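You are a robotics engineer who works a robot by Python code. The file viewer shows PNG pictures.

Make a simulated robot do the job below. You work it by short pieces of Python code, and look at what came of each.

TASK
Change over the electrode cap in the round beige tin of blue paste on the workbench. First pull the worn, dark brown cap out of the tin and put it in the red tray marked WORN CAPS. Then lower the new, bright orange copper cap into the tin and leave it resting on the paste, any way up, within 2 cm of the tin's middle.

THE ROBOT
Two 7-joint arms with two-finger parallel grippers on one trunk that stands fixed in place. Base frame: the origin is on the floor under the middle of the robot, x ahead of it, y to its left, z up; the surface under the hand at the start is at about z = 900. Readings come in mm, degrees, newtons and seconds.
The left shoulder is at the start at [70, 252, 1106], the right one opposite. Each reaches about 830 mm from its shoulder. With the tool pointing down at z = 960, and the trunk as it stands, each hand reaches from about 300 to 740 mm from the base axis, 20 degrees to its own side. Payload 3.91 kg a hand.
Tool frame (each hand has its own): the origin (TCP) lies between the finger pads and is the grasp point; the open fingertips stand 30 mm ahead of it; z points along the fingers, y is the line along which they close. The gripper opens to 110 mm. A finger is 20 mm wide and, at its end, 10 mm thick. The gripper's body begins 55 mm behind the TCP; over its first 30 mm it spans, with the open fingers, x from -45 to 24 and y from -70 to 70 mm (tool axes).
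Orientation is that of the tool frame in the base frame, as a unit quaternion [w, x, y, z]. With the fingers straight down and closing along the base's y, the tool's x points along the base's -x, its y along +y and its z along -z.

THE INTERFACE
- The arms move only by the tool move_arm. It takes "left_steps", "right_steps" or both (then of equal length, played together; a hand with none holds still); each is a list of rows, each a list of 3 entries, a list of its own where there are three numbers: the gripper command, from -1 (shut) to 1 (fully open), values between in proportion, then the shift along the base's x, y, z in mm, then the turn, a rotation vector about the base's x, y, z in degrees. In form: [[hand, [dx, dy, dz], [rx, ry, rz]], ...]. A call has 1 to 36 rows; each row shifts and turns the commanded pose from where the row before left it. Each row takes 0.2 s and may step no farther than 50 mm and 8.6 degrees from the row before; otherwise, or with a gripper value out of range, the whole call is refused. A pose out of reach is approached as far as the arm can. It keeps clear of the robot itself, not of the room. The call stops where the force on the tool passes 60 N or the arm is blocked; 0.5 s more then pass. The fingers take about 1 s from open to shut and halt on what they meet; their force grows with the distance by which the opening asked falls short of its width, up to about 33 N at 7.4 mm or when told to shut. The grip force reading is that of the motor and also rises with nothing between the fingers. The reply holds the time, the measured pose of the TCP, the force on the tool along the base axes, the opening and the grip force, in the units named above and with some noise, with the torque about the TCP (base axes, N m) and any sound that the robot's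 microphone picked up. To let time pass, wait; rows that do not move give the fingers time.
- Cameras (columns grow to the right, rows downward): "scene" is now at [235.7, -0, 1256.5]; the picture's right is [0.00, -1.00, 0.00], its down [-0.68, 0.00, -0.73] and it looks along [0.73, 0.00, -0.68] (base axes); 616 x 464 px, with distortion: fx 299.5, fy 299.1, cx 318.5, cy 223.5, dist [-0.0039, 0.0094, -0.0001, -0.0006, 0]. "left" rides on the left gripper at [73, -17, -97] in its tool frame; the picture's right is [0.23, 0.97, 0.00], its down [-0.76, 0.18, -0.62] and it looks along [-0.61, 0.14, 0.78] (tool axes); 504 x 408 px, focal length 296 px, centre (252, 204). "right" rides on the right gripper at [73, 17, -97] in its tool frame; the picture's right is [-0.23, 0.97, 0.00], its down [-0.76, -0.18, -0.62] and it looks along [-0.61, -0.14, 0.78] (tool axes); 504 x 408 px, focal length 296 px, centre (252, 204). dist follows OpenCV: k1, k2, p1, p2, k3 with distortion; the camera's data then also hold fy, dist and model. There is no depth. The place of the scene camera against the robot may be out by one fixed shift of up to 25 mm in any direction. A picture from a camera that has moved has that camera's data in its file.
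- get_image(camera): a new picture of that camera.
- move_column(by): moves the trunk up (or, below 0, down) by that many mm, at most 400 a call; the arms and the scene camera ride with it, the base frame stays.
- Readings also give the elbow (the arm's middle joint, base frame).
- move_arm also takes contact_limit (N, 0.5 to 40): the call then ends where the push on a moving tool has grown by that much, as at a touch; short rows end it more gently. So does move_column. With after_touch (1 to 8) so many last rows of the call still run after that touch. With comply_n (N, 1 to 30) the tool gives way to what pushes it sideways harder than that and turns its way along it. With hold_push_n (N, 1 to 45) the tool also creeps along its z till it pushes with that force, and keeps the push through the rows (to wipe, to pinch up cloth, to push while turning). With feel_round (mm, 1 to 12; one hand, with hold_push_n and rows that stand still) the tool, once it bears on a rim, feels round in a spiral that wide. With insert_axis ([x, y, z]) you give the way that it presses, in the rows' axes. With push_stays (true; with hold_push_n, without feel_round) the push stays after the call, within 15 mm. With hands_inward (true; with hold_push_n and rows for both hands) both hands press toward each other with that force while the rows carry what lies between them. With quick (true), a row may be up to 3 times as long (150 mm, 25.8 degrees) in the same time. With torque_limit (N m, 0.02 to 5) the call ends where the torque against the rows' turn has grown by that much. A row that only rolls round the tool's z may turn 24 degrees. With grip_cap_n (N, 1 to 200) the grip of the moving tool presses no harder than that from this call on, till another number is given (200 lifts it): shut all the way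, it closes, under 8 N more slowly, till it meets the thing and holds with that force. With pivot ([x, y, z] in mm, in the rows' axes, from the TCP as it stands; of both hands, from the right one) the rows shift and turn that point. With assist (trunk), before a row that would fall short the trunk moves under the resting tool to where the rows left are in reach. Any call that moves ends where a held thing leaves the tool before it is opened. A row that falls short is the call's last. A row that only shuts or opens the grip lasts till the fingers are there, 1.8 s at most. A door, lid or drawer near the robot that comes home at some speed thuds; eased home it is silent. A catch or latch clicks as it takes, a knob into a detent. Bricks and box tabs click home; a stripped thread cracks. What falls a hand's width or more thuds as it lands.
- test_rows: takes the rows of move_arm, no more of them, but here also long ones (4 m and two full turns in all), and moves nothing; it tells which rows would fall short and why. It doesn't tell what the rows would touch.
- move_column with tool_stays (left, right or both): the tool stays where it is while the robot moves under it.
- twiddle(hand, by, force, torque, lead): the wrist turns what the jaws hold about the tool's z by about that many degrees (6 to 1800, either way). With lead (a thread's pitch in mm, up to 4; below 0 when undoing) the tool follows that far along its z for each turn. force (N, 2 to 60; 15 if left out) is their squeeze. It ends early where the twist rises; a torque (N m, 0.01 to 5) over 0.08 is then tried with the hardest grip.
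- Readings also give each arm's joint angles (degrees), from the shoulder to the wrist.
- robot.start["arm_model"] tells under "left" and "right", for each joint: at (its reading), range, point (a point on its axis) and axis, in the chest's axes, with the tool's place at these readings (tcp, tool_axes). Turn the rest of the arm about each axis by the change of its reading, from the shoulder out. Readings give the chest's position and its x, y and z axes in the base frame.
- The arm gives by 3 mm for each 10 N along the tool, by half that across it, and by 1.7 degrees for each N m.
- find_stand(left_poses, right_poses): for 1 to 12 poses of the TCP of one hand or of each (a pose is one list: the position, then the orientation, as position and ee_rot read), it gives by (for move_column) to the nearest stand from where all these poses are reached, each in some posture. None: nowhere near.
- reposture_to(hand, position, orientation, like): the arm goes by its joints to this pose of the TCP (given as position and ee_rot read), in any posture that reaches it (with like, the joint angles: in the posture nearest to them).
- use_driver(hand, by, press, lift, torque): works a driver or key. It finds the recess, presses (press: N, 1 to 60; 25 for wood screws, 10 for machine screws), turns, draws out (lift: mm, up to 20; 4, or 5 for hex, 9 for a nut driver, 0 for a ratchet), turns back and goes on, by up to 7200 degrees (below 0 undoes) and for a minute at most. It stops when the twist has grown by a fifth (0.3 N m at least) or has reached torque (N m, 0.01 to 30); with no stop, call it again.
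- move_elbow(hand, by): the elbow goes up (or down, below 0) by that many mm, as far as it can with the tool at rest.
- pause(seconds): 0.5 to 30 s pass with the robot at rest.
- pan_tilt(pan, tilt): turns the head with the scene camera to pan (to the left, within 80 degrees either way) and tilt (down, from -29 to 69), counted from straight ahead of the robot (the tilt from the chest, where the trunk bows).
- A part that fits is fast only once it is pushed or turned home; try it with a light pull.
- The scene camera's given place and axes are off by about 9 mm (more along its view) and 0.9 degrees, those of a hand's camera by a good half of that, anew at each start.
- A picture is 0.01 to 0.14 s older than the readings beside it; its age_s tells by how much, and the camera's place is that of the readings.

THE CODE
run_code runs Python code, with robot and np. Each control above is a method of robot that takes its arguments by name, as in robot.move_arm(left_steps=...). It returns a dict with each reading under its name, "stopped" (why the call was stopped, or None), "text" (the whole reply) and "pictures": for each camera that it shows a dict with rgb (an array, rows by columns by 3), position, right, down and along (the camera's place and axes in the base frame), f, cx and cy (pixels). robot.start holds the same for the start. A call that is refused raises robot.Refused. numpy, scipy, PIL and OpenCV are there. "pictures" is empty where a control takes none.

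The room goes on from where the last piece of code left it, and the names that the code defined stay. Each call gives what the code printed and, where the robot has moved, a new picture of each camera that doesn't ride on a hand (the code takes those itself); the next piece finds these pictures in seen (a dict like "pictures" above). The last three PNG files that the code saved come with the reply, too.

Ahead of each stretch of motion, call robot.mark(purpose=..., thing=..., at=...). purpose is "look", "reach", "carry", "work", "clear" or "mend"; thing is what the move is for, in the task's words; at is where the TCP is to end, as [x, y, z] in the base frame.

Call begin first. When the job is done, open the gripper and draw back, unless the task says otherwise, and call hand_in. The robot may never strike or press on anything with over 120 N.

Request:
begin()

```text
The code runs in /workdir/runs/start0.
t: 0.0
left_position: [487.4, 141.2, 1198.4]
left_ee_rot: [0.001, 0.0, 1.0, 0.0]
left_force: [0.3, 0.7, 0.7]
left_wrist_torque: [-0.01, 0.01, 0.03]
left_width: 109.9
left_finger_force: 0.0
left_joint angles: [145.2, 26.7, -77.5, 84.0, 112.6, -115.2, 65.0]
left_elbow: [347.7, 371.7, 1248.9]
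right_position: [309.0, -192.9, 1221.2]
right_ee_rot: [0.0, 0.001, 1.0, 0.001]
right_force: [-0.5, -0.4, -0.3]
right_wrist_torque: [0.02, 0.0, -0.01]
right_width: 109.9
right_finger_force: 0.1
right_joint angles: [152.9, 43.5, -67.9, 115.6, -44.1, 115.2, -91.8]
right_elbow: [282.4, -461.6, 1259.0]
trunk travel left (down, up): [-371.0, 144.0]
chest position: [52.3, 0.4, 1115.5]
chest axes: [[0.872, 0.0, -0.4895], [0.0, 1.0, 0.0], [0.4895, 0.0, 0.872]]
head pan, tilt: [0.0, 43.2]
at 0 s; pictures: scene
```

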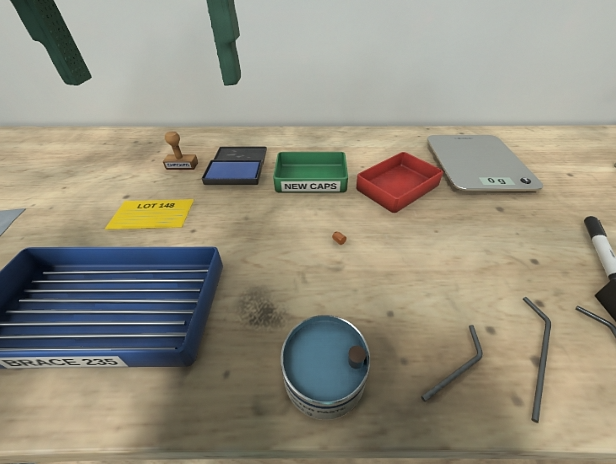

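```python
from PIL import Image
import cv2
print({k:v for k,v in robot.start.items() if k not in('pictures','text')})
def save(p,name,box=None,s=1):
    im=Image.fromarray(np.asarray(p['rgb']).astype(np.uint8))
    if box: im=im.crop(box)
    im=im.resize((int(im.width*s),int(im.height*s)),Image.BICUBIC); im.save(name)
S=robot.get_image(camera='scene')['pictures']['scene']
L=robot.get_image(camera='left')['pictures']['left']
R=robot.get_image(camera='right')['pictures']['right']
for p in (S,L,R): print({k:v for k,v in p.items() if k!='rgb'})
save(S,'s.png',s=2);save(L,'l.png',s=2);save(R,'r.png',s=2)
```

```text
{'stopped': None, 't': 0.0, 'left_position': [487.4, 141.2, 1198.4], 'left_ee_rot': [0.001, 0.0, 1.0, 0.0], 'left_force': [0.3, 0.7, 0.7], 'left_wrist_torque': [-0.01, 0.01, 0.03], 'left_width': 109.9, 'left_finger_force': 0.0, 'left_joint angles': [145.2, 26.7, -77.5, 84.0, 112.6, -115.2, 65.0], 'left_elbow': [347.7, 371.7, 1248.9], 'right_position': [309.0, -192.9, 1221.2], 'right_ee_rot': [0.0, 0.001, 1.0, 0.001], 'right_force': [-0.5, -0.4, -0.3], 'right_wrist_torque': [0.02, 0.0, -0.01], 'right_width': 109.9, 'right_finger_force': 0.1, 'right_joint angles': [152.9, 43.5, -67.9, 115.6, -44.1, 115.2, -91.8], 'right_elbow': [282.4, -461.6, 1259.0], 'trunk travel left (down, up)': [-371.0, 144.0], 'chest position': [52.3, 0.4, 1115.5], 'chest axes': [[0.872, 0.0, -0.4895], [0.0, 1.0, 0.0], [0.4895, 0.0, 0.872]], 'head pan, tilt': [0.0, 43.2], 'arm_model': {'left': {'at': [145.19, 26.71, -77.49, 83.97, 112.56, -115.17, 64.97], 'range': [[-66.0, 170.0], [-23.0, 147.0], [-147.0, 147.0], [2.0, 144.0], [-164.0, 164.0], [-115.0, 115.0], [-172.0, 172.0]], 'point': [[20.0, 182.0, 0.0], [20.0, 252.0, 0.0], [70.9, 296.9, 73.2], [191.9, 375.4, 258.6], [219.2, 311.0, 333.8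], [245.5, 139.6, 450.5], [272.4, 139.6, 402.5]], 'axis': [[0.0, -1.0, 0.0], [-0.821, 0.0, 0.5709], [-0.5099, -0.4495, -0.7334], [0.8571, -0.1936, -0.4773], [-0.1257, 0.8201, -0.5583], [-0.7901, -0.4231, -0.4435], [-0.4895, 0.0, 0.872]], 'slides': [False, False, False, False, False, False, False], 'tcp': [338.5, 139.6, 284.8], 'tool_axes': [[-0.872, 0.0001, -0.4895], [0.0001, 1.0, 0.0], [0.4895, 0.0, -0.872]]}, 'right': {'at': [152.92, 43.46, -67.95, 115.6, -44.06, 115.16, -91.82], 'range': [[-66.0, 170.0], [-23.0, 147.0], [-147.0, 147.0], [2.0, 144.0], [-164.0, 164.0], [-115.0, 115.0], [-172.0, 172.0]], 'point': [[20.0, -182.0, 0.0], [20.0, -252.0, 0.0], [53.0, -320.7, 64.5], [128.7, -460.7, 237.2], [119.1, -381.8, 302.3], [81.0, -192.9, 383.1], [107.9, -192.9, 335.2]], 'axis': [[0.0, -1.0, 0.0], [0.8903, 0.0, -0.4553], [0.3305, -0.6878, 0.6463], [-0.9428, -0.2725, 0.1921], [-0.1824, 0.9039, 0.3868], [-0.8716, 0.0334, -0.4892], [0.4895, 0.0016, -0.872]], 'slides': [False, False, False, False, False, False, False], 'tcp': [174.0, -192.6, 217.4], 'tool_axes': [[-0.872, 0.0017, -0.4895], [0.0007, 1.0, 0.0022], [0.4895, 0.0016, -0.872]]}}}
{'position': array([ 235.7,   -0. , 1256.5]), 'right': array([ 0., -1.,  0.]), 'down': array([-0.6848,  0.    , -0.7287]), 'along': array([ 0.7287,  0.    , -0.6848]), 'f': 299.5, 'cx': 318.5, 'cy': 223.5, 'fy': 299.1, 'dist': array([-0.0039,  0.0094, -0.0001, -0.0006,  0.    ]), 'model': 'radial', 'age_s': 0.041}
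{'position': array([ 414.6,  122.8, 1294.5]), 'right': array([-2.269e-01,  9.739e-01, -7.000e-04]), 'down': array([0.7605, 0.1777, 0.6246]), 'along': array([ 0.6084,  0.1412, -0.781 ]), 'f': 295.8, 'cx': 252.0, 'cy': 204.0, 'age_s': 0.038}
{'position': array([ 238.5, -175.3, 1318.9]), 'right': array([2.280e-01, 9.737e-01, 6.000e-04]), 'down': array([ 0.7618, -0.1789,  0.6226]), 'along': array([ 0.6062, -0.1416, -0.7826]), 'f': 295.8, 'cx': 252.0, 'cy': 204.0, 'age_s': 0.02}
at 0 s; pictures: s.png, l.png, r.png
```

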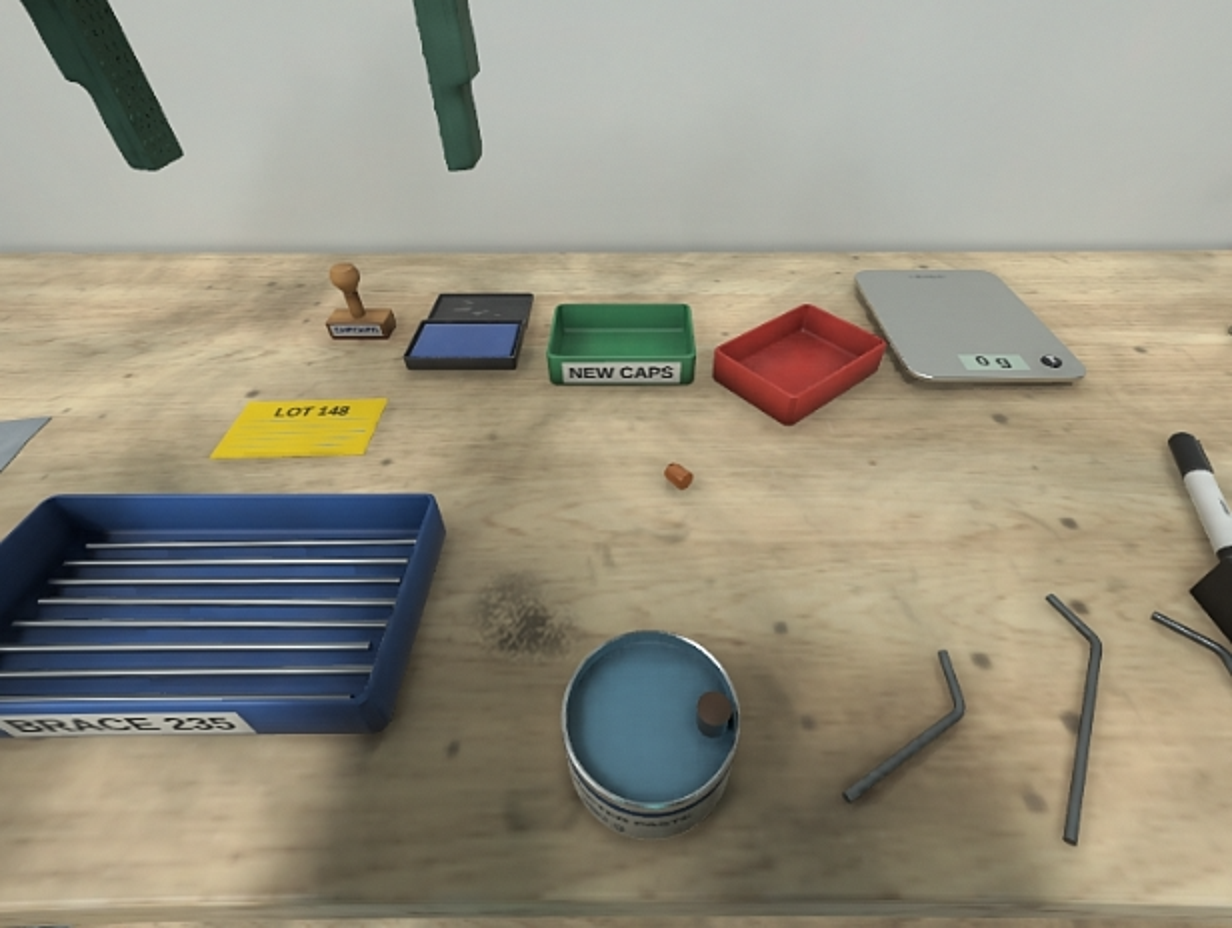

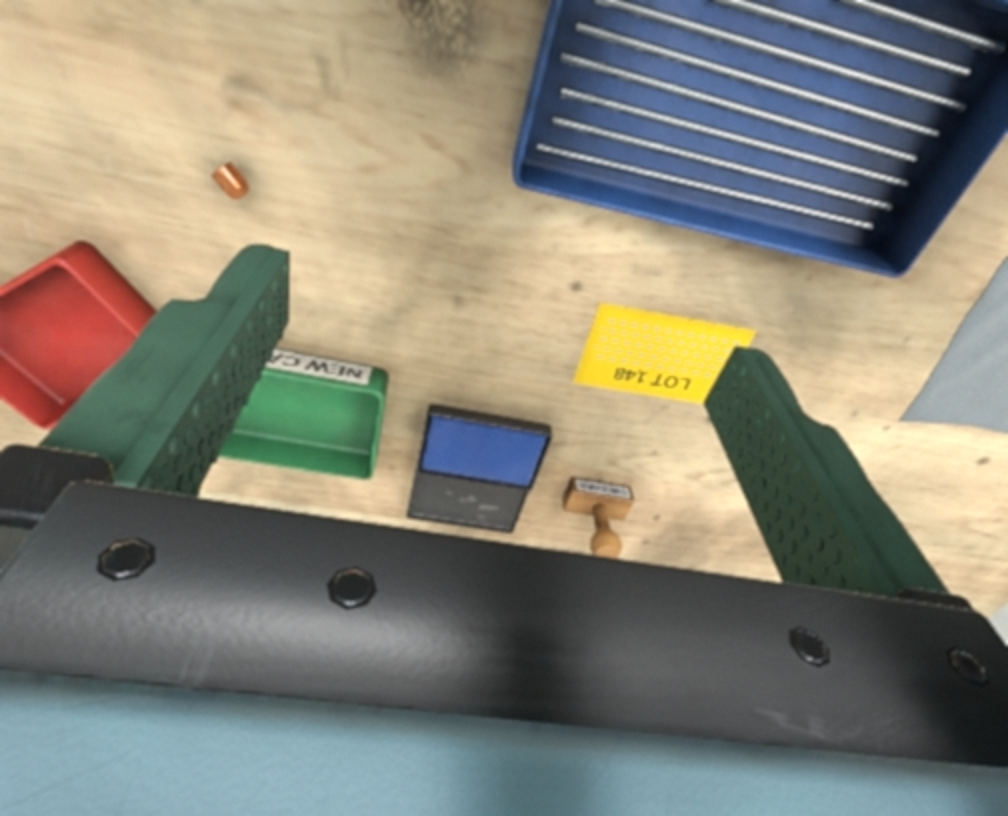

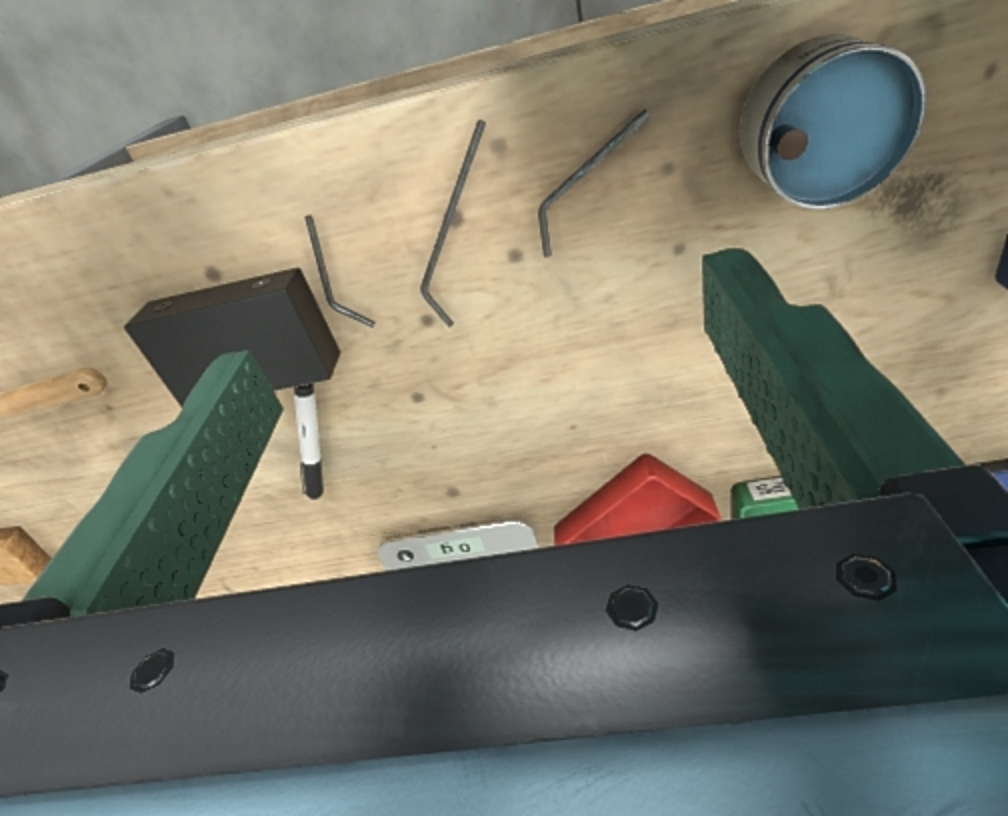

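```python
save(S,'s.png',box=(270,305,390,425),s=8)
save(R,'r.png',box=(360,5,480,125),s=8)
save(S,'s2.png',box=(310,135,460,255),s=7)
```

```text
at 0 s; pictures: s.png, r.png, s2.png
```

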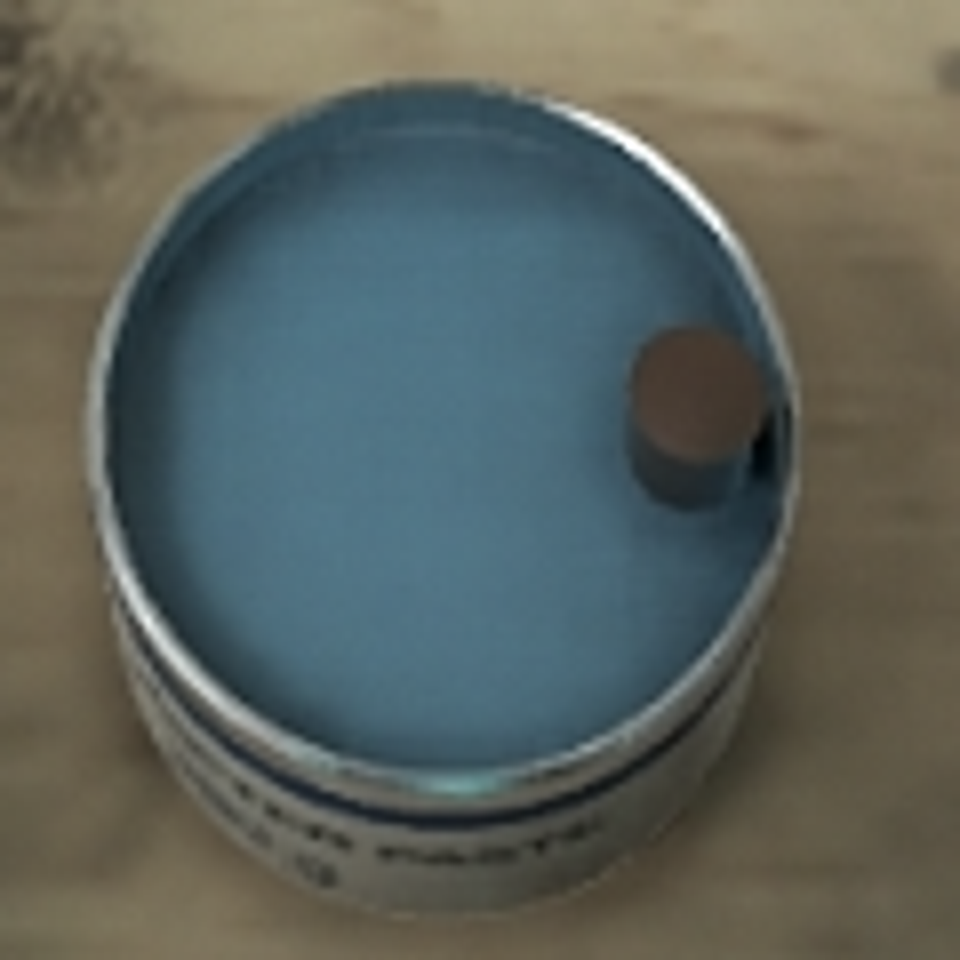

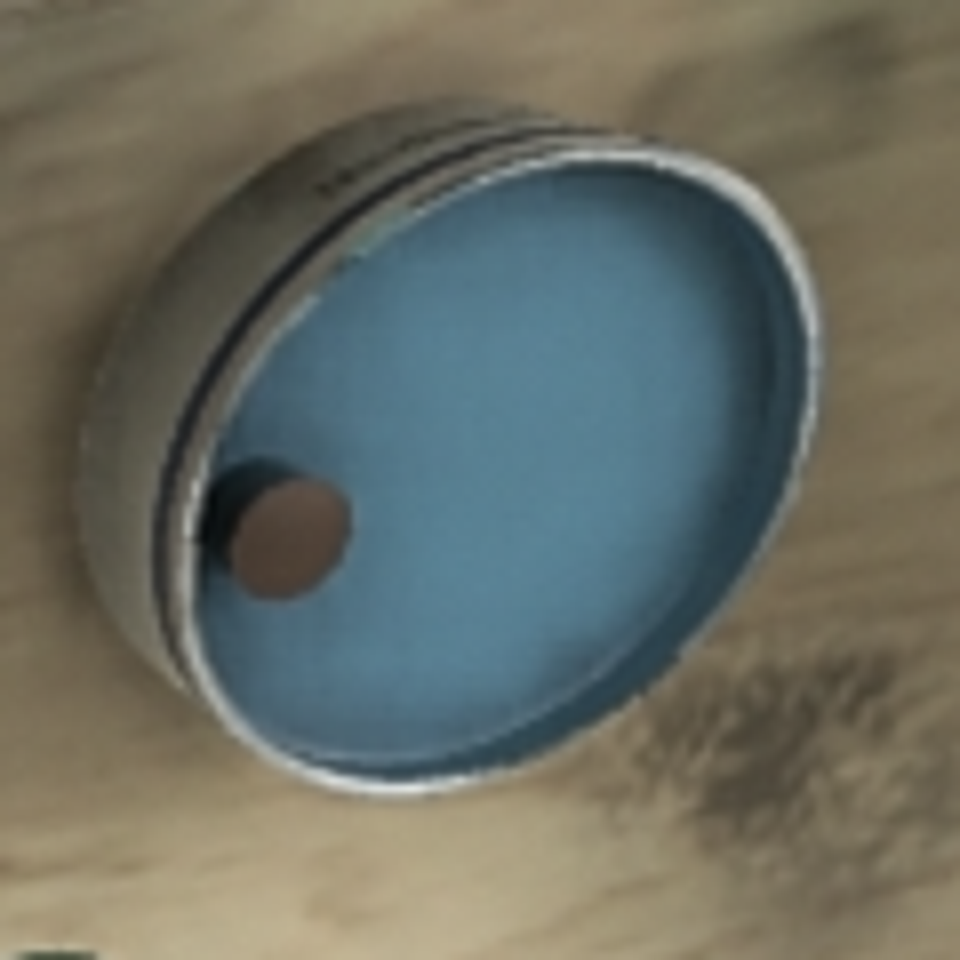

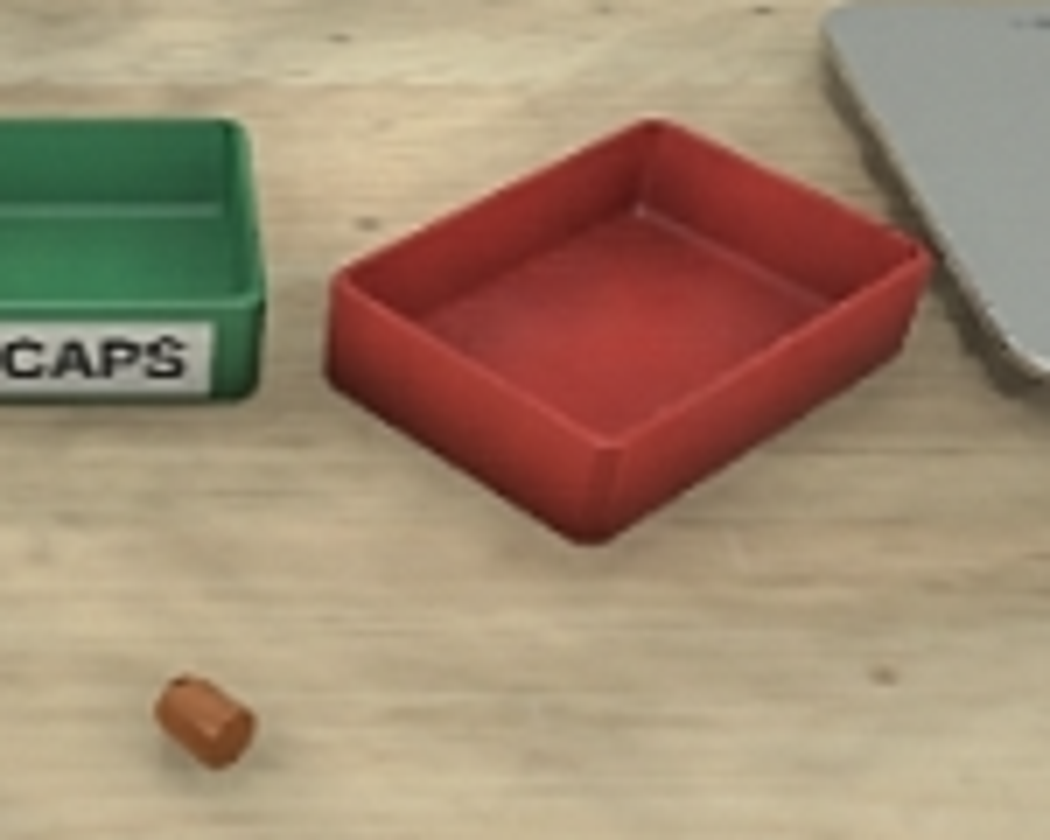

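```python
from scipy.spatial.transform import Rotation as Rot
from scipy.optimize import least_squares
def cam(p,d=np.zeros(6)):
    M=np.stack([p['right'],p['down'],p['along']],1).astype(float)
    return p['position']+M@d[:3], M@Rot.from_rotvec(np.radians(d[3:])).as_matrix()
def proj(p,X,d=np.zeros(6)):
    c,M=cam(p,d); q=(np.atleast_2d(X)-c)@M
    x,y=q[:,0]/q[:,2],q[:,1]/q[:,2]
    if 'dist' in p:
        k1,k2,p1,p2,k3=p['dist']; r=x*x+y*y; k=1+k1*r+k2*r*r+k3*r**3
        x,y=x*k+2*p1*x*y+p2*(r+2*x*x), y*k+p1*(r+2*y*y)+2*p2*x*y
    return np.stack([p['f']*x+p['cx'],p.get('fy',p['f'])*y+p['cy']],1)
def ray(p,uv,d=np.zeros(6)):
    c,M=cam(p,d)
    K=np.array([[p['f'],0,p['cx']],[0,p.get('fy',p['f']),p['cy']],[0,0,1.]])
    x=cv2.undistortPoints(np.array([[uv]],float),K,np.array(p.get('dist',np.zeros(5)),float))[0,0]
    v=M@np.array([x[0],x[1],1]); return c,v/np.linalg.norm(v)
def onz(p,uv,z,d=np.zeros(6)):
    c,v=ray(p,uv,d); return c+v*(z-c[2])/v[2]
def tri(rays):
    A=np.zeros((3,3));b=np.zeros(3)
    for c,v in rays:
        P=np.eye(3)-np.outer(v,v);A+=P;b+=P@c
    X=np.linalg.solve(A,b)
    return X,[np.linalg.norm(np.cross(X-c,v)).round(1) for c,v in rays]
np.set_printoptions(precision=2,suppress=True)
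h=lambda u,v:(u/2-.5,v/2-.5)
cr=lambda b,s:(lambda u,v:(b[0]+u/s-.5,b[1]+v/s-.5))
cs=cr((270,305),8); crr=cr((360,5),8); c2=cr((310,135),7)
SR={'worn':(cs(697,394),crr(291,539)),'k1':(h(848,797),h(645,113)),'k1s':(h(943,652),h(547,255)),'k2':(h(1070,842),h(481,122)),'k2s':(h(1049,597),h(451,324)),
's1':(h(1069,523),h(417,397)),'s2':(h(999,418),h(453,492)),'s3':(h(780,628),h(679,248)),'s4':(h(981,660),h(515,256)),'s5':(h(808,722),h(667,169))}
SL={'new':(c2(206,722),h(230,180)),'s6':(h(211,457),h(755,331)),'s7':(h(365,454),h(600,304)),'s8':(h(387,398),h(574,383)),'s9':(h(386,462),h(576,286))}
for k,(a,b) in SR.items(): print(k,*tri([ray(S,a),ray(R,b)]))
for k,(a,b) in SL.items(): print(k,*tri([ray(S,a),ray(L,b)]))
obs=[(k,'S',S,a) for k,(a,b) in {**SR,**SL}.items()]+[(k,'R',R,b) for k,(a,b) in SR.items()]+[(k,'L',L,b) for k,(a,b) in SL.items()]
rimS=[cs(*q) for q in [(95,440),(120,585),(200,690),(320,760),(450,783),(600,745),(720,650),(790,500),(793,420),(740,255),(660,165),(560,107),(430,84),(270,132),(170,222),(115,335)]]
rimR=[crr(*q) for q in [(620,153),(740,188),(800,280),(815,370),(780,520),(680,655),(520,764),(400,790),(290,760),(205,660),(190,540),(230,400),(310,300),(420,213),(520,168)]]
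rims=[('S',S,rimS),('R',R,rimR)]
def bundle(obs,rims,show=True):
    names=sorted({o[0] for o in obs})
    X0=np.array([tri([ray(o[2],o[3]) for o in obs if o[0]==n])[0] for n in names])
    def un(x): return {'S':x[:6],'R':x[6:12],'L':x[12:18]},x[18],x[19:23],dict(zip(names,x[23:].reshape(-1,3)))
    def f(x):
        D,zt,rim,P=un(x); r=[D['S']/[10,10,12,.6,.6,.6],D['R']/[3,3,3.5,.35,.35,.35],D['L']/[3,3,3.5,.35,.35,.35],[(zt-900)/8]]
        for n,c,p,uv in obs: r.append((proj(p,P[n],D[c])[0]-uv)/.6)
        for n in names:
            if n[0]=='s': r.append([(P[n][2]-zt)/.4])
        for c,p,pts in rims:
            r.append([(np.linalg.norm(onz(p,q,rim[2],D[c])[:2]-rim[:2])-rim[3])/.7 for q in pts])
        return np.concatenate(r)
    s=least_squares(f,np.r_[np.zeros(18),900,365,-8,950,48,X0.ravel()])
    D,zt,rim,P=un(s.x); sd=un(np.sqrt(np.diag(np.linalg.inv(s.jac.T@s.jac))))
    if show:
        print('cost',s.cost,len(s.fun),D,'zt',zt,sd[1],'rim',rim,sd[2])
        for n in names:
            if n[0] not in 'sk':print(n,P[n],sd[3][n])
    return D,zt,rim,P
D,zt,rim,P=bundle(obs,rims)
for q in [(335,275),(655,120),(930,255),(607,445)]: print('tray',onz(S,c2(*q),zt+28,D['S']))
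for q in [(328,380),(595,545),(903,350)]: print('trayb',onz(S,c2(*q),zt,D['S']))
for q in [(630,395),(766,395),(697,326),(697,462)]: print('cap',onz(S,cs(*q),P['worn'][2],D['S']))
save(L,'l.png',box=(90,65,140,115),s=12)
```

```text
worn [363.56 -37.27 962.48] [np.float64(1.5), np.float64(1.5)]
k1 [ 340.23 -109.13  911.33] [np.float64(2.1), np.float64(2.1)]
k1s [ 418.27 -186.56  915.1 ] [np.float64(1.4), np.float64(1.4)]
k2 [ 320.11 -210.39  916.51] [np.float64(2.7), np.float64(2.7)]
k2s [ 456.54 -269.9   916.31] [np.float64(1.5), np.float64(1.5)]
s1 [ 522.39 -320.08  911.76] [np.float64(1.0), np.float64(1.0)]
s2 [ 646.46 -324.2   908.53] [np.float64(0.8), np.float64(0.8)]
s3 [439.12 -91.78 906.6 ] [np.float64(1.1), np.float64(1.1)]
s4 [ 414.85 -209.47  912.09] [np.float64(1.6), np.float64(1.6)]
s5 [379.43 -97.17 908.01] [np.float64(1.7), np.float64(1.7)]
new [581.06 -30.2  895.6 ] [np.float64(4.8), np.float64(4.8)]
s6 [602.45 363.64 901.19] [np.float64(0.2), np.float64(0.2)]
s7 [611.8  240.13 894.61] [np.float64(2.3), np.float64(2.3)]
s8 [684.11 241.62 899.3 ] [np.float64(2.3), np.float64(2.3)]
s9 [601.06 217.97 895.48] [np.float64(2.0), np.float64(2.0)]
cost 9.247932881188172 119 {'S': array([-7.94,  3.66,  9.89,  0.26,  0.22, -0.07]), 'R': array([ 1.05, -0.31, -0.39,  0.07,  0.17, -0.04]), 'L': array([-1.77,  0.46, -1.8 , -0.03, -0.13, -0.08])} zt 895.0781464130527 5.504982549957788 rim [370.18   0.12 947.17  43.27] [3.15 2.85 5.08 0.61]
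new [576.17 -26.56 903.25] [5.15 3.1  6.25]
worn [367.92 -30.82 953.32] [3.2  2.78 5.18]
tray [729.76 -69.39 923.08]
tray [ 815.14 -175.87  923.08]
tray [ 740.44 -237.55  923.08]
tray [ 653.96 -130.11  923.08]
trayb [719.11 -68.95 895.08]
trayb [ 648.09 -130.95  895.08]
trayb [ 734.11 -235.84  895.08]
cap [367.95 -22.58 953.32]
cap [367.93 -39.27 953.32]
cap [376.59 -31.62 953.32]
cap [359.88 -30.04 953.32]
at 0 s; pictures: l.png
```

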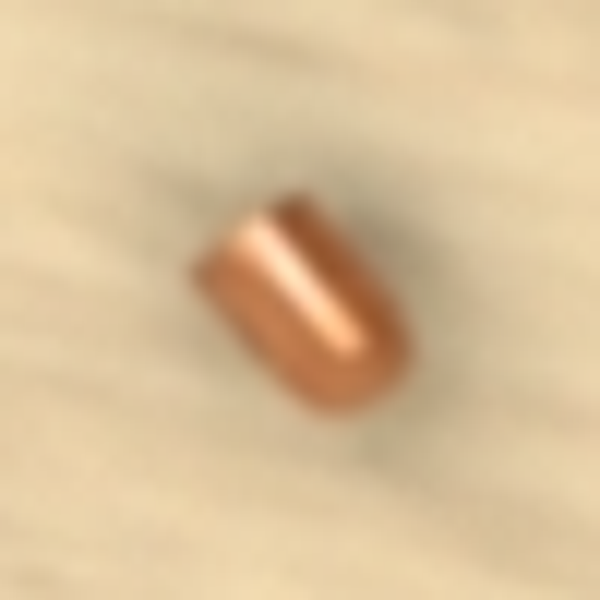

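```python
cl=cr((90,65),12)
a=onz(L,cl(245,232),903,D['L']);b=onz(L,cl(375,398),903,D['L']);print(a,b,np.degrees(np.arctan2(*(b-a)[[1,0]])))
a=onz(S,c2(232,742),903,D['S']);b=onz(S,c2(172,692),903,D['S']);print(a,b,np.degrees(np.arctan2(*(b-a)[[1,0]])))
R0=Rot.from_quat([0,1,0,0])
def ori(yaw,tilt=(0,0,0)): return Rot.from_rotvec(np.radians(tilt))*Rot.from_euler('z',yaw,degrees=True)*R0
def q2r(q): return Rot.from_quat([q[1],q[2],q[3],q[0]])
def r2q(r): q=r.as_quat(); return [float(q[3]),*map(float,q[:3])]
g=lambda w: float(np.clip(w/55-1,-1,1))
def longrows(p,r,wps):
    rows=[]
    for pp,rr in wps:
        rows.append([0.,(np.array(pp)-p).tolist(),np.degrees((rr*r.inv()).as_rotvec()).tolist()]);p=np.array(pp,float);r=rr
    return rows
st=robot.start
wps=[((368,-25,1040),ori(86)),((368,-25,972),ori(86)),((368,-25,1030),ori(86)),((725,-150,1000),ori(38)),((725,-150,938),ori(38)),((725,-150,990),ori(38)),((576,-27,980),ori(30)),((576,-27,927),ori(30)),((576,-27,1010),ori(30)),((370,0,1010),ori(30)),((370,0,968),ori(30))]
print(robot.test_rows(right_steps=longrows(np.array(st['right_position']),q2r(st['right_ee_rot']),wps))['text'])
print(robot.find_stand(right_poses=[list(map(float,p))+r2q(r) for p,r in wps])['text'])
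```

```text
[570.09 -31.87 903.  ] [585.28 -19.05 903.  ] 40.16797249798075
[570.24 -32.33 903.  ] [586.34 -19.34 903.  ] 38.898887320514
right hand would fall short: row 1, 2, 3, 4, 5, 6, 7 (row 1: the arm would meet the robot's body; short by 251.0 mm and 85.0 degrees; another posture of the arm reaches the last pose; with assist the robot looks for a place from which the rows are in reach)
by: None
at 0 s; pictures: scene
```

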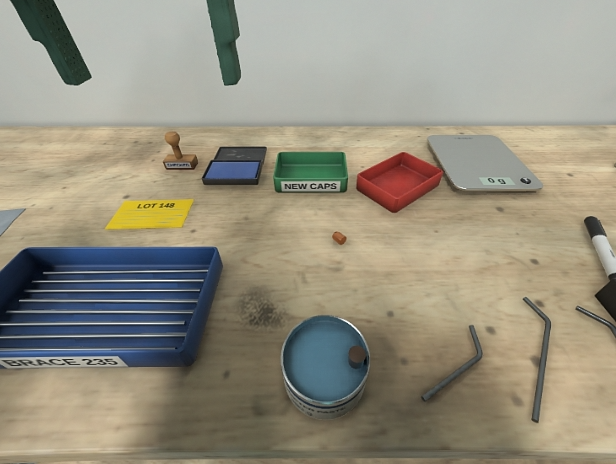

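```python
def T(wps,hand='right',s=None):
    s=s or st
    return robot.test_rows(**{hand+'_steps':longrows(np.array(s[hand+'_position']),q2r(s[hand+'_ee_rot']),wps)})['text'].split('\n')[0]
def FS(p,r,hand='right'): return robot.find_stand(**{hand+'_poses':[list(map(float,p))+r2q(r)]})['text']
for p,r in wps: print(p,FS(p,r))
for yaw in (86,-94):
  for mid in ([((350,-170,1110),ori(yaw*.3))],[((380,-170,1100),ori(yaw*.5))],[((340,-190,1080),ori(yaw*.5))]):
    print(yaw,mid[0][0],T(mid+[((368,-25,1030),ori(yaw)),((368,-25,972),ori(yaw))]))
  print('left',yaw,T([((368,-25,1030),ori(yaw)),((368,-25,972),ori(yaw))],'left'))
for t in (0,-10,-20,-30):
    print(t,FS((725,-150,938),ori(38,(0,t,0))),FS((700,-145,990),ori(38,(0,t,0))))
```

```text
(368, -25, 1040) by: 0.0
(368, -25, 972) by: 0.0
(368, -25, 1030) by: 0.0
(725, -150, 1000) by: None
(725, -150, 938) by: None
(725, -150, 990) by: None
(576, -27, 980) by: 0.0
(576, -27, 927) by: 0.0
(576, -27, 1010) by: 0.0
(370, 0, 1010) by: 0.0
(370, 0, 968) by: 0.0
86 (350, -170, 1110) every row is in reach
86 (380, -170, 1100) every row is in reach
86 (340, -190, 1080) every row is in reach
left 86 every row is in reach
-94 (350, -170, 1110) right hand would fall short: row 1, 2, 3 (row 1: the arm would meet the robot's body; short by 119.0 mm and 28.0 degrees; another posture of the arm reaches the last pose; with assist the robot looks for a place from which the rows are in reach)
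-94 (380, -170, 1100) right hand would fall short: row 1, 2, 3 (row 1: the arm would meet the robot's body; short by 141.0 mm and 46.0 degrees; another posture of the arm reaches the last pose; with assist the robot looks for a place from which the rows are in reach)
-94 (340, -190, 1080) right hand would fall short: row 1, 2, 3 (row 1: the arm would meet the robot's body; short by 143.0 mm and 46.0 degrees; another posture of the arm reaches the last pose; with assist the robot looks for a place from which the rows are in reach)
left -94 every row is in reach
0 by: None by: None
-10 by: None by: None
-20 by: -100.0 by: 0.0
-30 by: -100.0 by: 0.0
at 0 s; pictures: scene
```

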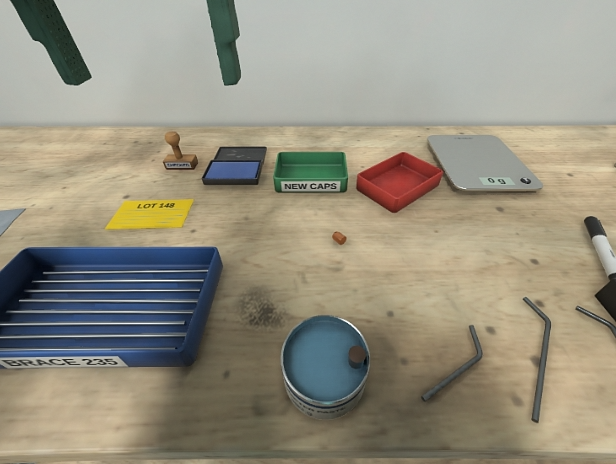

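```python
base=[((350,-170,1110),ori(26)),((368,-25,1030),ori(86)),((368,-25,972),ori(86)),((368,-25,1030),ori(86))]
for yaw in (0,20,38):
  for t in (-25,-30,-35,-40):
    for x in (690,705):
        print(yaw,t,x,T(base+[((x-10,-148,990),ori(yaw,(0,t,0))),((x,-148,935),ori(yaw,(0,t,0)))])[:130])
```

```text
0 -25 690 every row is in reach
0 -25 705 every row is in reach
0 -30 690 every row is in reach
0 -30 705 every row is in reach
0 -35 690 every row is in reach
0 -35 705 every row is in reach
0 -40 690 every row is in reach
0 -40 705 every row is in reach
20 -25 690 every row is in reach
20 -25 705 every row is in reach
20 -30 690 every row is in reach
20 -30 705 every row is in reach
20 -35 690 every row is in reach
20 -35 705 every row is in reach
20 -40 690 every row is in reach
20 -40 705 every row is in reach
38 -25 690 every row is in reach
38 -25 705 every row is in reach
38 -30 690 every row is in reach
38 -30 705 every row is in reach
38 -35 690 every row is in reach
38 -35 705 every row is in reach
38 -40 690 every row is in reach
38 -40 705 every row is in reach
at 0 s; pictures: scene
```

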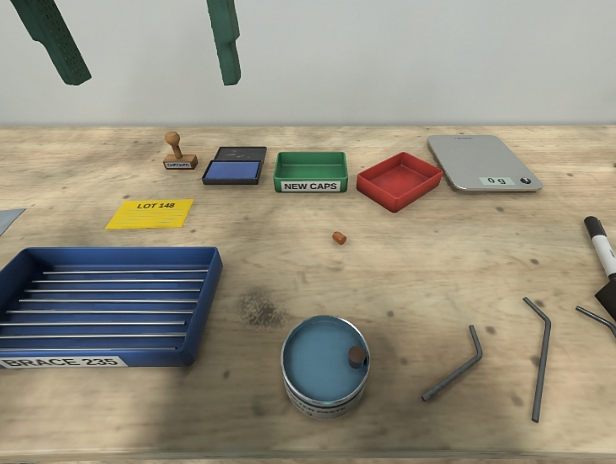

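```python
from scipy.interpolate import PchipInterpolator
def path(p0,r0,wps,w0,w1=None,step=32,ang=7,gspan=(0,.8)):
    w1=w0 if w1 is None else w1
    Pn=np.array([p0]+[w[0] for w in wps],float)
    V=np.array([np.zeros(3)]+[(w[1]*r0.inv()).as_rotvec() for w in wps])
    seg=np.maximum(np.linalg.norm(np.diff(Pn,axis=0),axis=1)/step,np.degrees(np.linalg.norm(np.diff(V,axis=0),axis=1))/ang)
    s=np.r_[0,np.cumsum(seg)]
    fp=PchipInterpolator(s,Pn);fv=PchipInterpolator(s,V)
    n=int(np.ceil(s[-1]))+3
    v=np.minimum(1,np.minimum(np.arange(1,n+1),np.arange(n,0,-1))/4); u=np.cumsum(v)/v.sum()
    rows=[];p=Pn[0];r=r0
    for ui in u:
        pp=fp(ui*s[-1]);rr=Rot.from_rotvec(fv(ui*s[-1]))*r0
        k=np.clip((ui-gspan[0])/(gspan[1]-gspan[0]),0,1)
        rows.append([g(w0+(w1-w0)*k),(pp-p).tolist(),np.degrees((rr*r.inv()).as_rotvec()).tolist()]);p=pp;r=rr
    return rows
def pose(): return np.array(st['right_position'],float),q2r(st['right_ee_rot'])
def go(rows,**k):
    global st
    st=robot.move_arm(right_steps=rows,**k)
    print({a:b for a,b in st.items() if a.startswith('right') or a in('t','stopped') or 'sound' in a})
    return st
def pics():
    return robot.get_image(camera='scene')['pictures']['scene'],robot.get_image(camera='right')['pictures']['right']
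rows=path(*pose(),[((345,-168,1115),ori(28)),((368,-26,1022),ori(86))],110,30)
t=robot.test_rows(right_steps=rows)['text'];print(len(rows),t)
if t.startswith('every'):
    robot.mark(purpose='reach',thing='worn, dark brown cap',at=[368,-26,1022])
    go(rows)
    S1,R1=pics();save(S1,'s.png',s=2);save(R1,'r.png',s=2)
```

```text
16 every row is in reach
{'stopped': None, 't': 3.6, 'right_position': [371.0, -24.9, 1020.2], 'right_ee_rot': [-0.001, -0.682, 0.731, -0.002], 'right_force': [-0.1, 1.0, 0.4], 'right_wrist_torque': [0.01, 0.02, -0.01], 'right_width': 30.0, 'right_finger_force': 0.1, 'right_joint angles': [128.0, 18.0, -79.0, 115.7, -76.6, 98.8, -166.7], 'right_elbow': [391.6, -326.7, 1161.5], "right joints allow a turn about the tool's z of": [360.0, 0.0]}
at 4 s; pictures: scene, s.png, r.png
```

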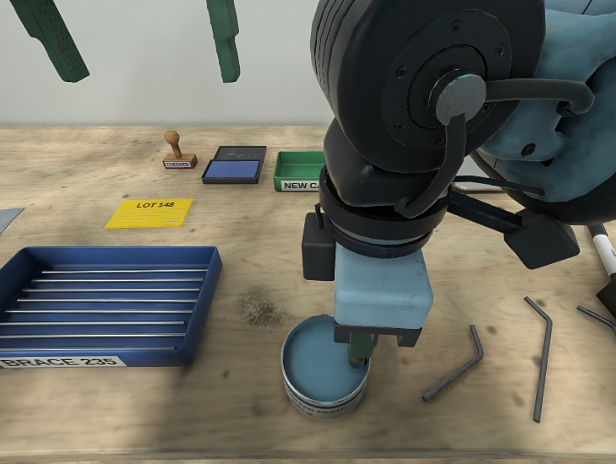

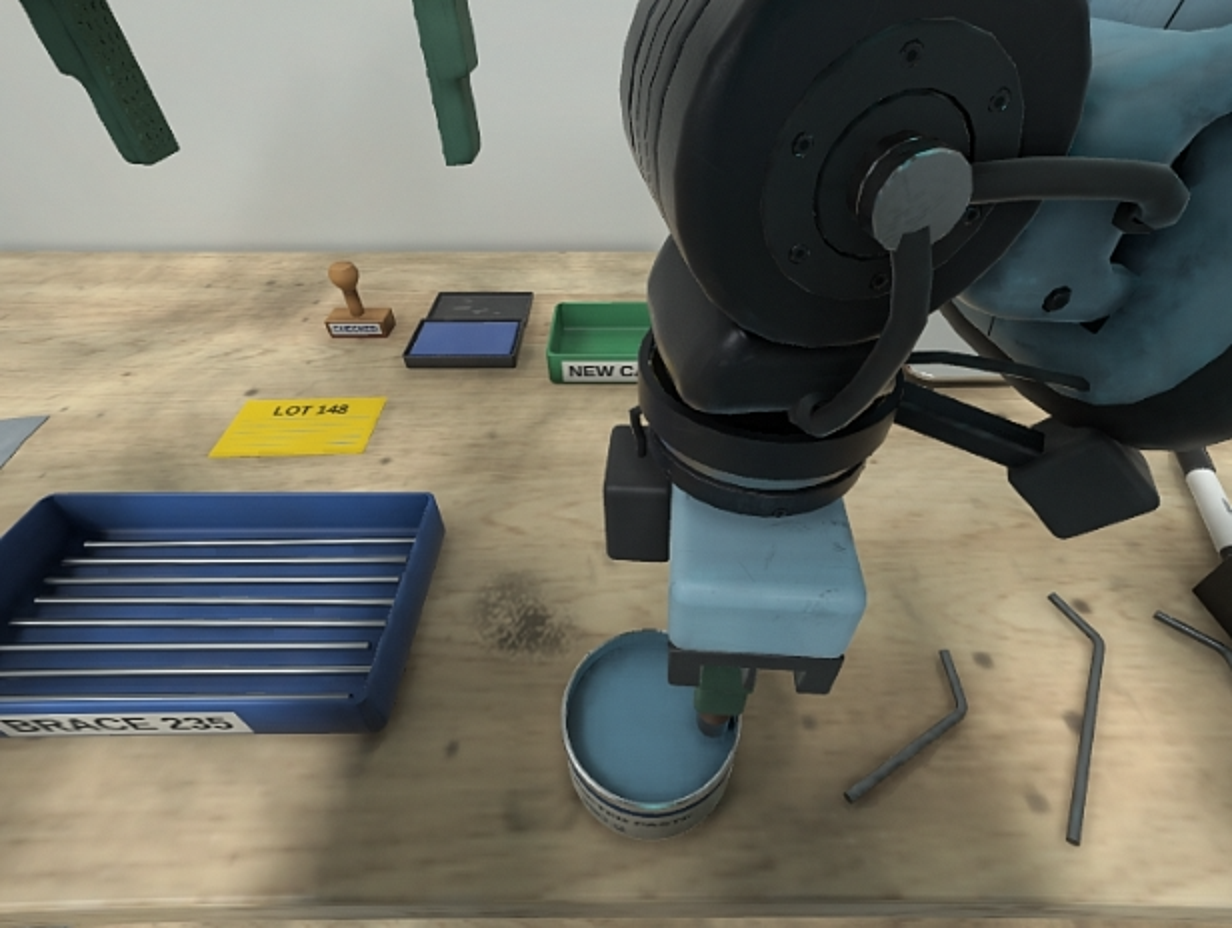

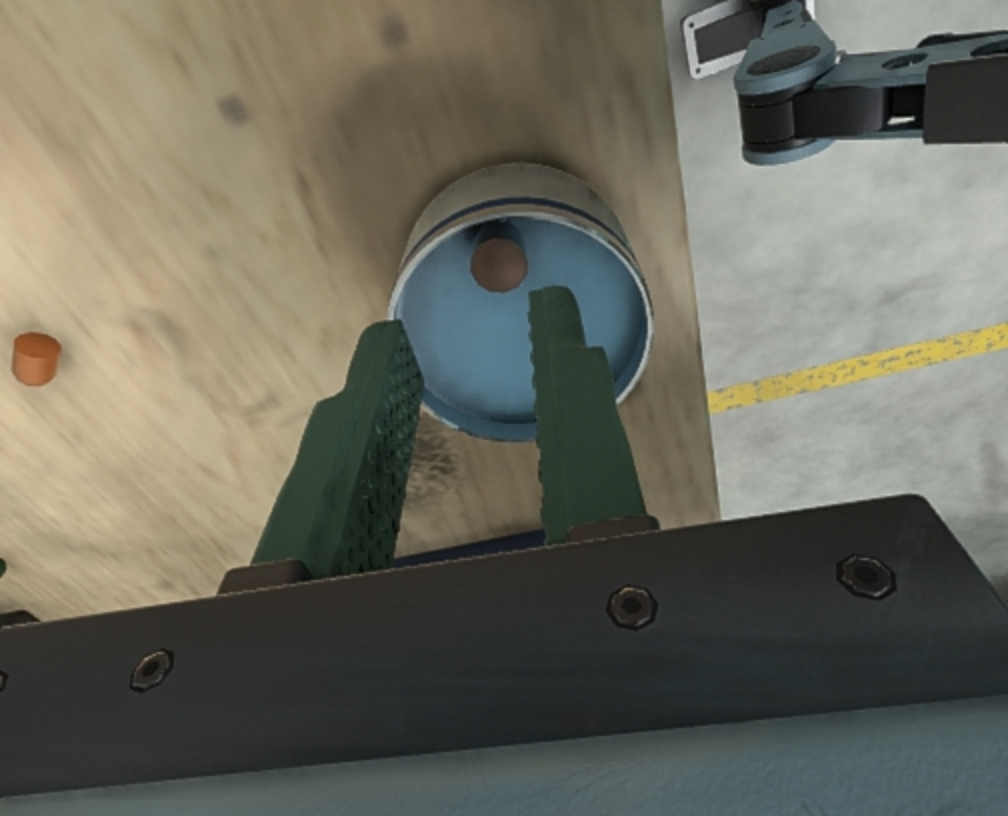

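```python
o=robot.get_image(camera='right');print(o['text']);print(st['text'])
print({k:v for k,v in R1.items() if k!='rgb'});print({k:v for k,v in S1.items() if k!='rgb'})
save(R1,'r.png',box=(175,70,335,230),s=7)
p,r=pose()
print(proj(R1,P['worn'],D['R'])*2+1, proj(R1,P['new'],D['R'])*2+1)
for x in(-10,10):
    for y in (-15,15): print(x,y,(proj(R1,p+r.apply([x,y,30]))+.5-[175,70])*7)
save(R,'r0.png',box=(330,110,420,200),s=8)
save(R,'r00.png',box=(70,160,160,250),s=8)
```

```text
taken
t: 3.6
left_position: [487.5, 141.3, 1198.5]
left_ee_rot: [0.001, 0.0, 1.0, 0.0]
left_force: [0.3, -0.3, 0.3]
left_wrist_torque: [-0.01, 0.01, 0.01]
left_width: 109.9
left_finger_force: 0.0
left_joint angles: [145.5, 26.6, -77.4, 83.7, 112.6, -115.4, 64.9]
left_elbow: [345.3, 375.1, 1246.2]
right_position: [371.0, -24.9, 1020.2]
right_ee_rot: [-0.001, -0.682, 0.731, -0.002]
right_force: [-0.1, 1.0, 0.4]
right_wrist_torque: [0.01, 0.02, -0.01]
right_width: 30.0
right_finger_force: 0.1
right_joint angles: [128.0, 18.0, -79.0, 115.7, -76.6, 98.8, -166.7]
right_elbow: [391.6, -326.7, 1161.5]
right joints allow a turn about the tool's z of: [360.0, 0.0]
trunk travel left (down, up): [-371.0, 144.0]
chest position: [52.7, 0.7, 1115.2]
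chest axes: [[0.8707, -0.0001, -0.4918], [0.0, 1.0, -0.0001], [0.4918, 0.0001, 0.8707]]
head pan, tilt: [0.0, 43.2]
{'position': array([ 349.6,  -95. , 1119. ]), 'right': array([-0.96,  0.29, -0.  ]), 'down': array([0.23, 0.75, 0.62]), 'along': array([ 0.18,  0.59, -0.78]), 'f': 295.8, 'cx': 252.0, 'cy': 204.0, 'age_s': 0.034}
{'position': array([ 236.4,    0.2, 1254.4]), 'right': array([ 0., -1.,  0.]), 'down': array([-0.68, -0.  , -0.73]), 'along': array([ 0.73, -0.  , -0.68]), 'f': 299.5, 'cx': 318.5, 'cy': 223.5, 'fy': 299.1, 'dist': array([-0.  ,  0.01, -0.  , -0.  ,  0.  ]), 'model': 'radial', 'age_s': 0.021}
[[505.5 237.5]] [[ 38.97 337.88]]
-10 -15 [[381.01 778.75]]
-10 15 [[778.9  701.31]]
10 -15 [[301.7  543.34]]
10 15 [[732.09 451.92]]
at 4 s; pictures: r.png, r0.png, r00.png
```

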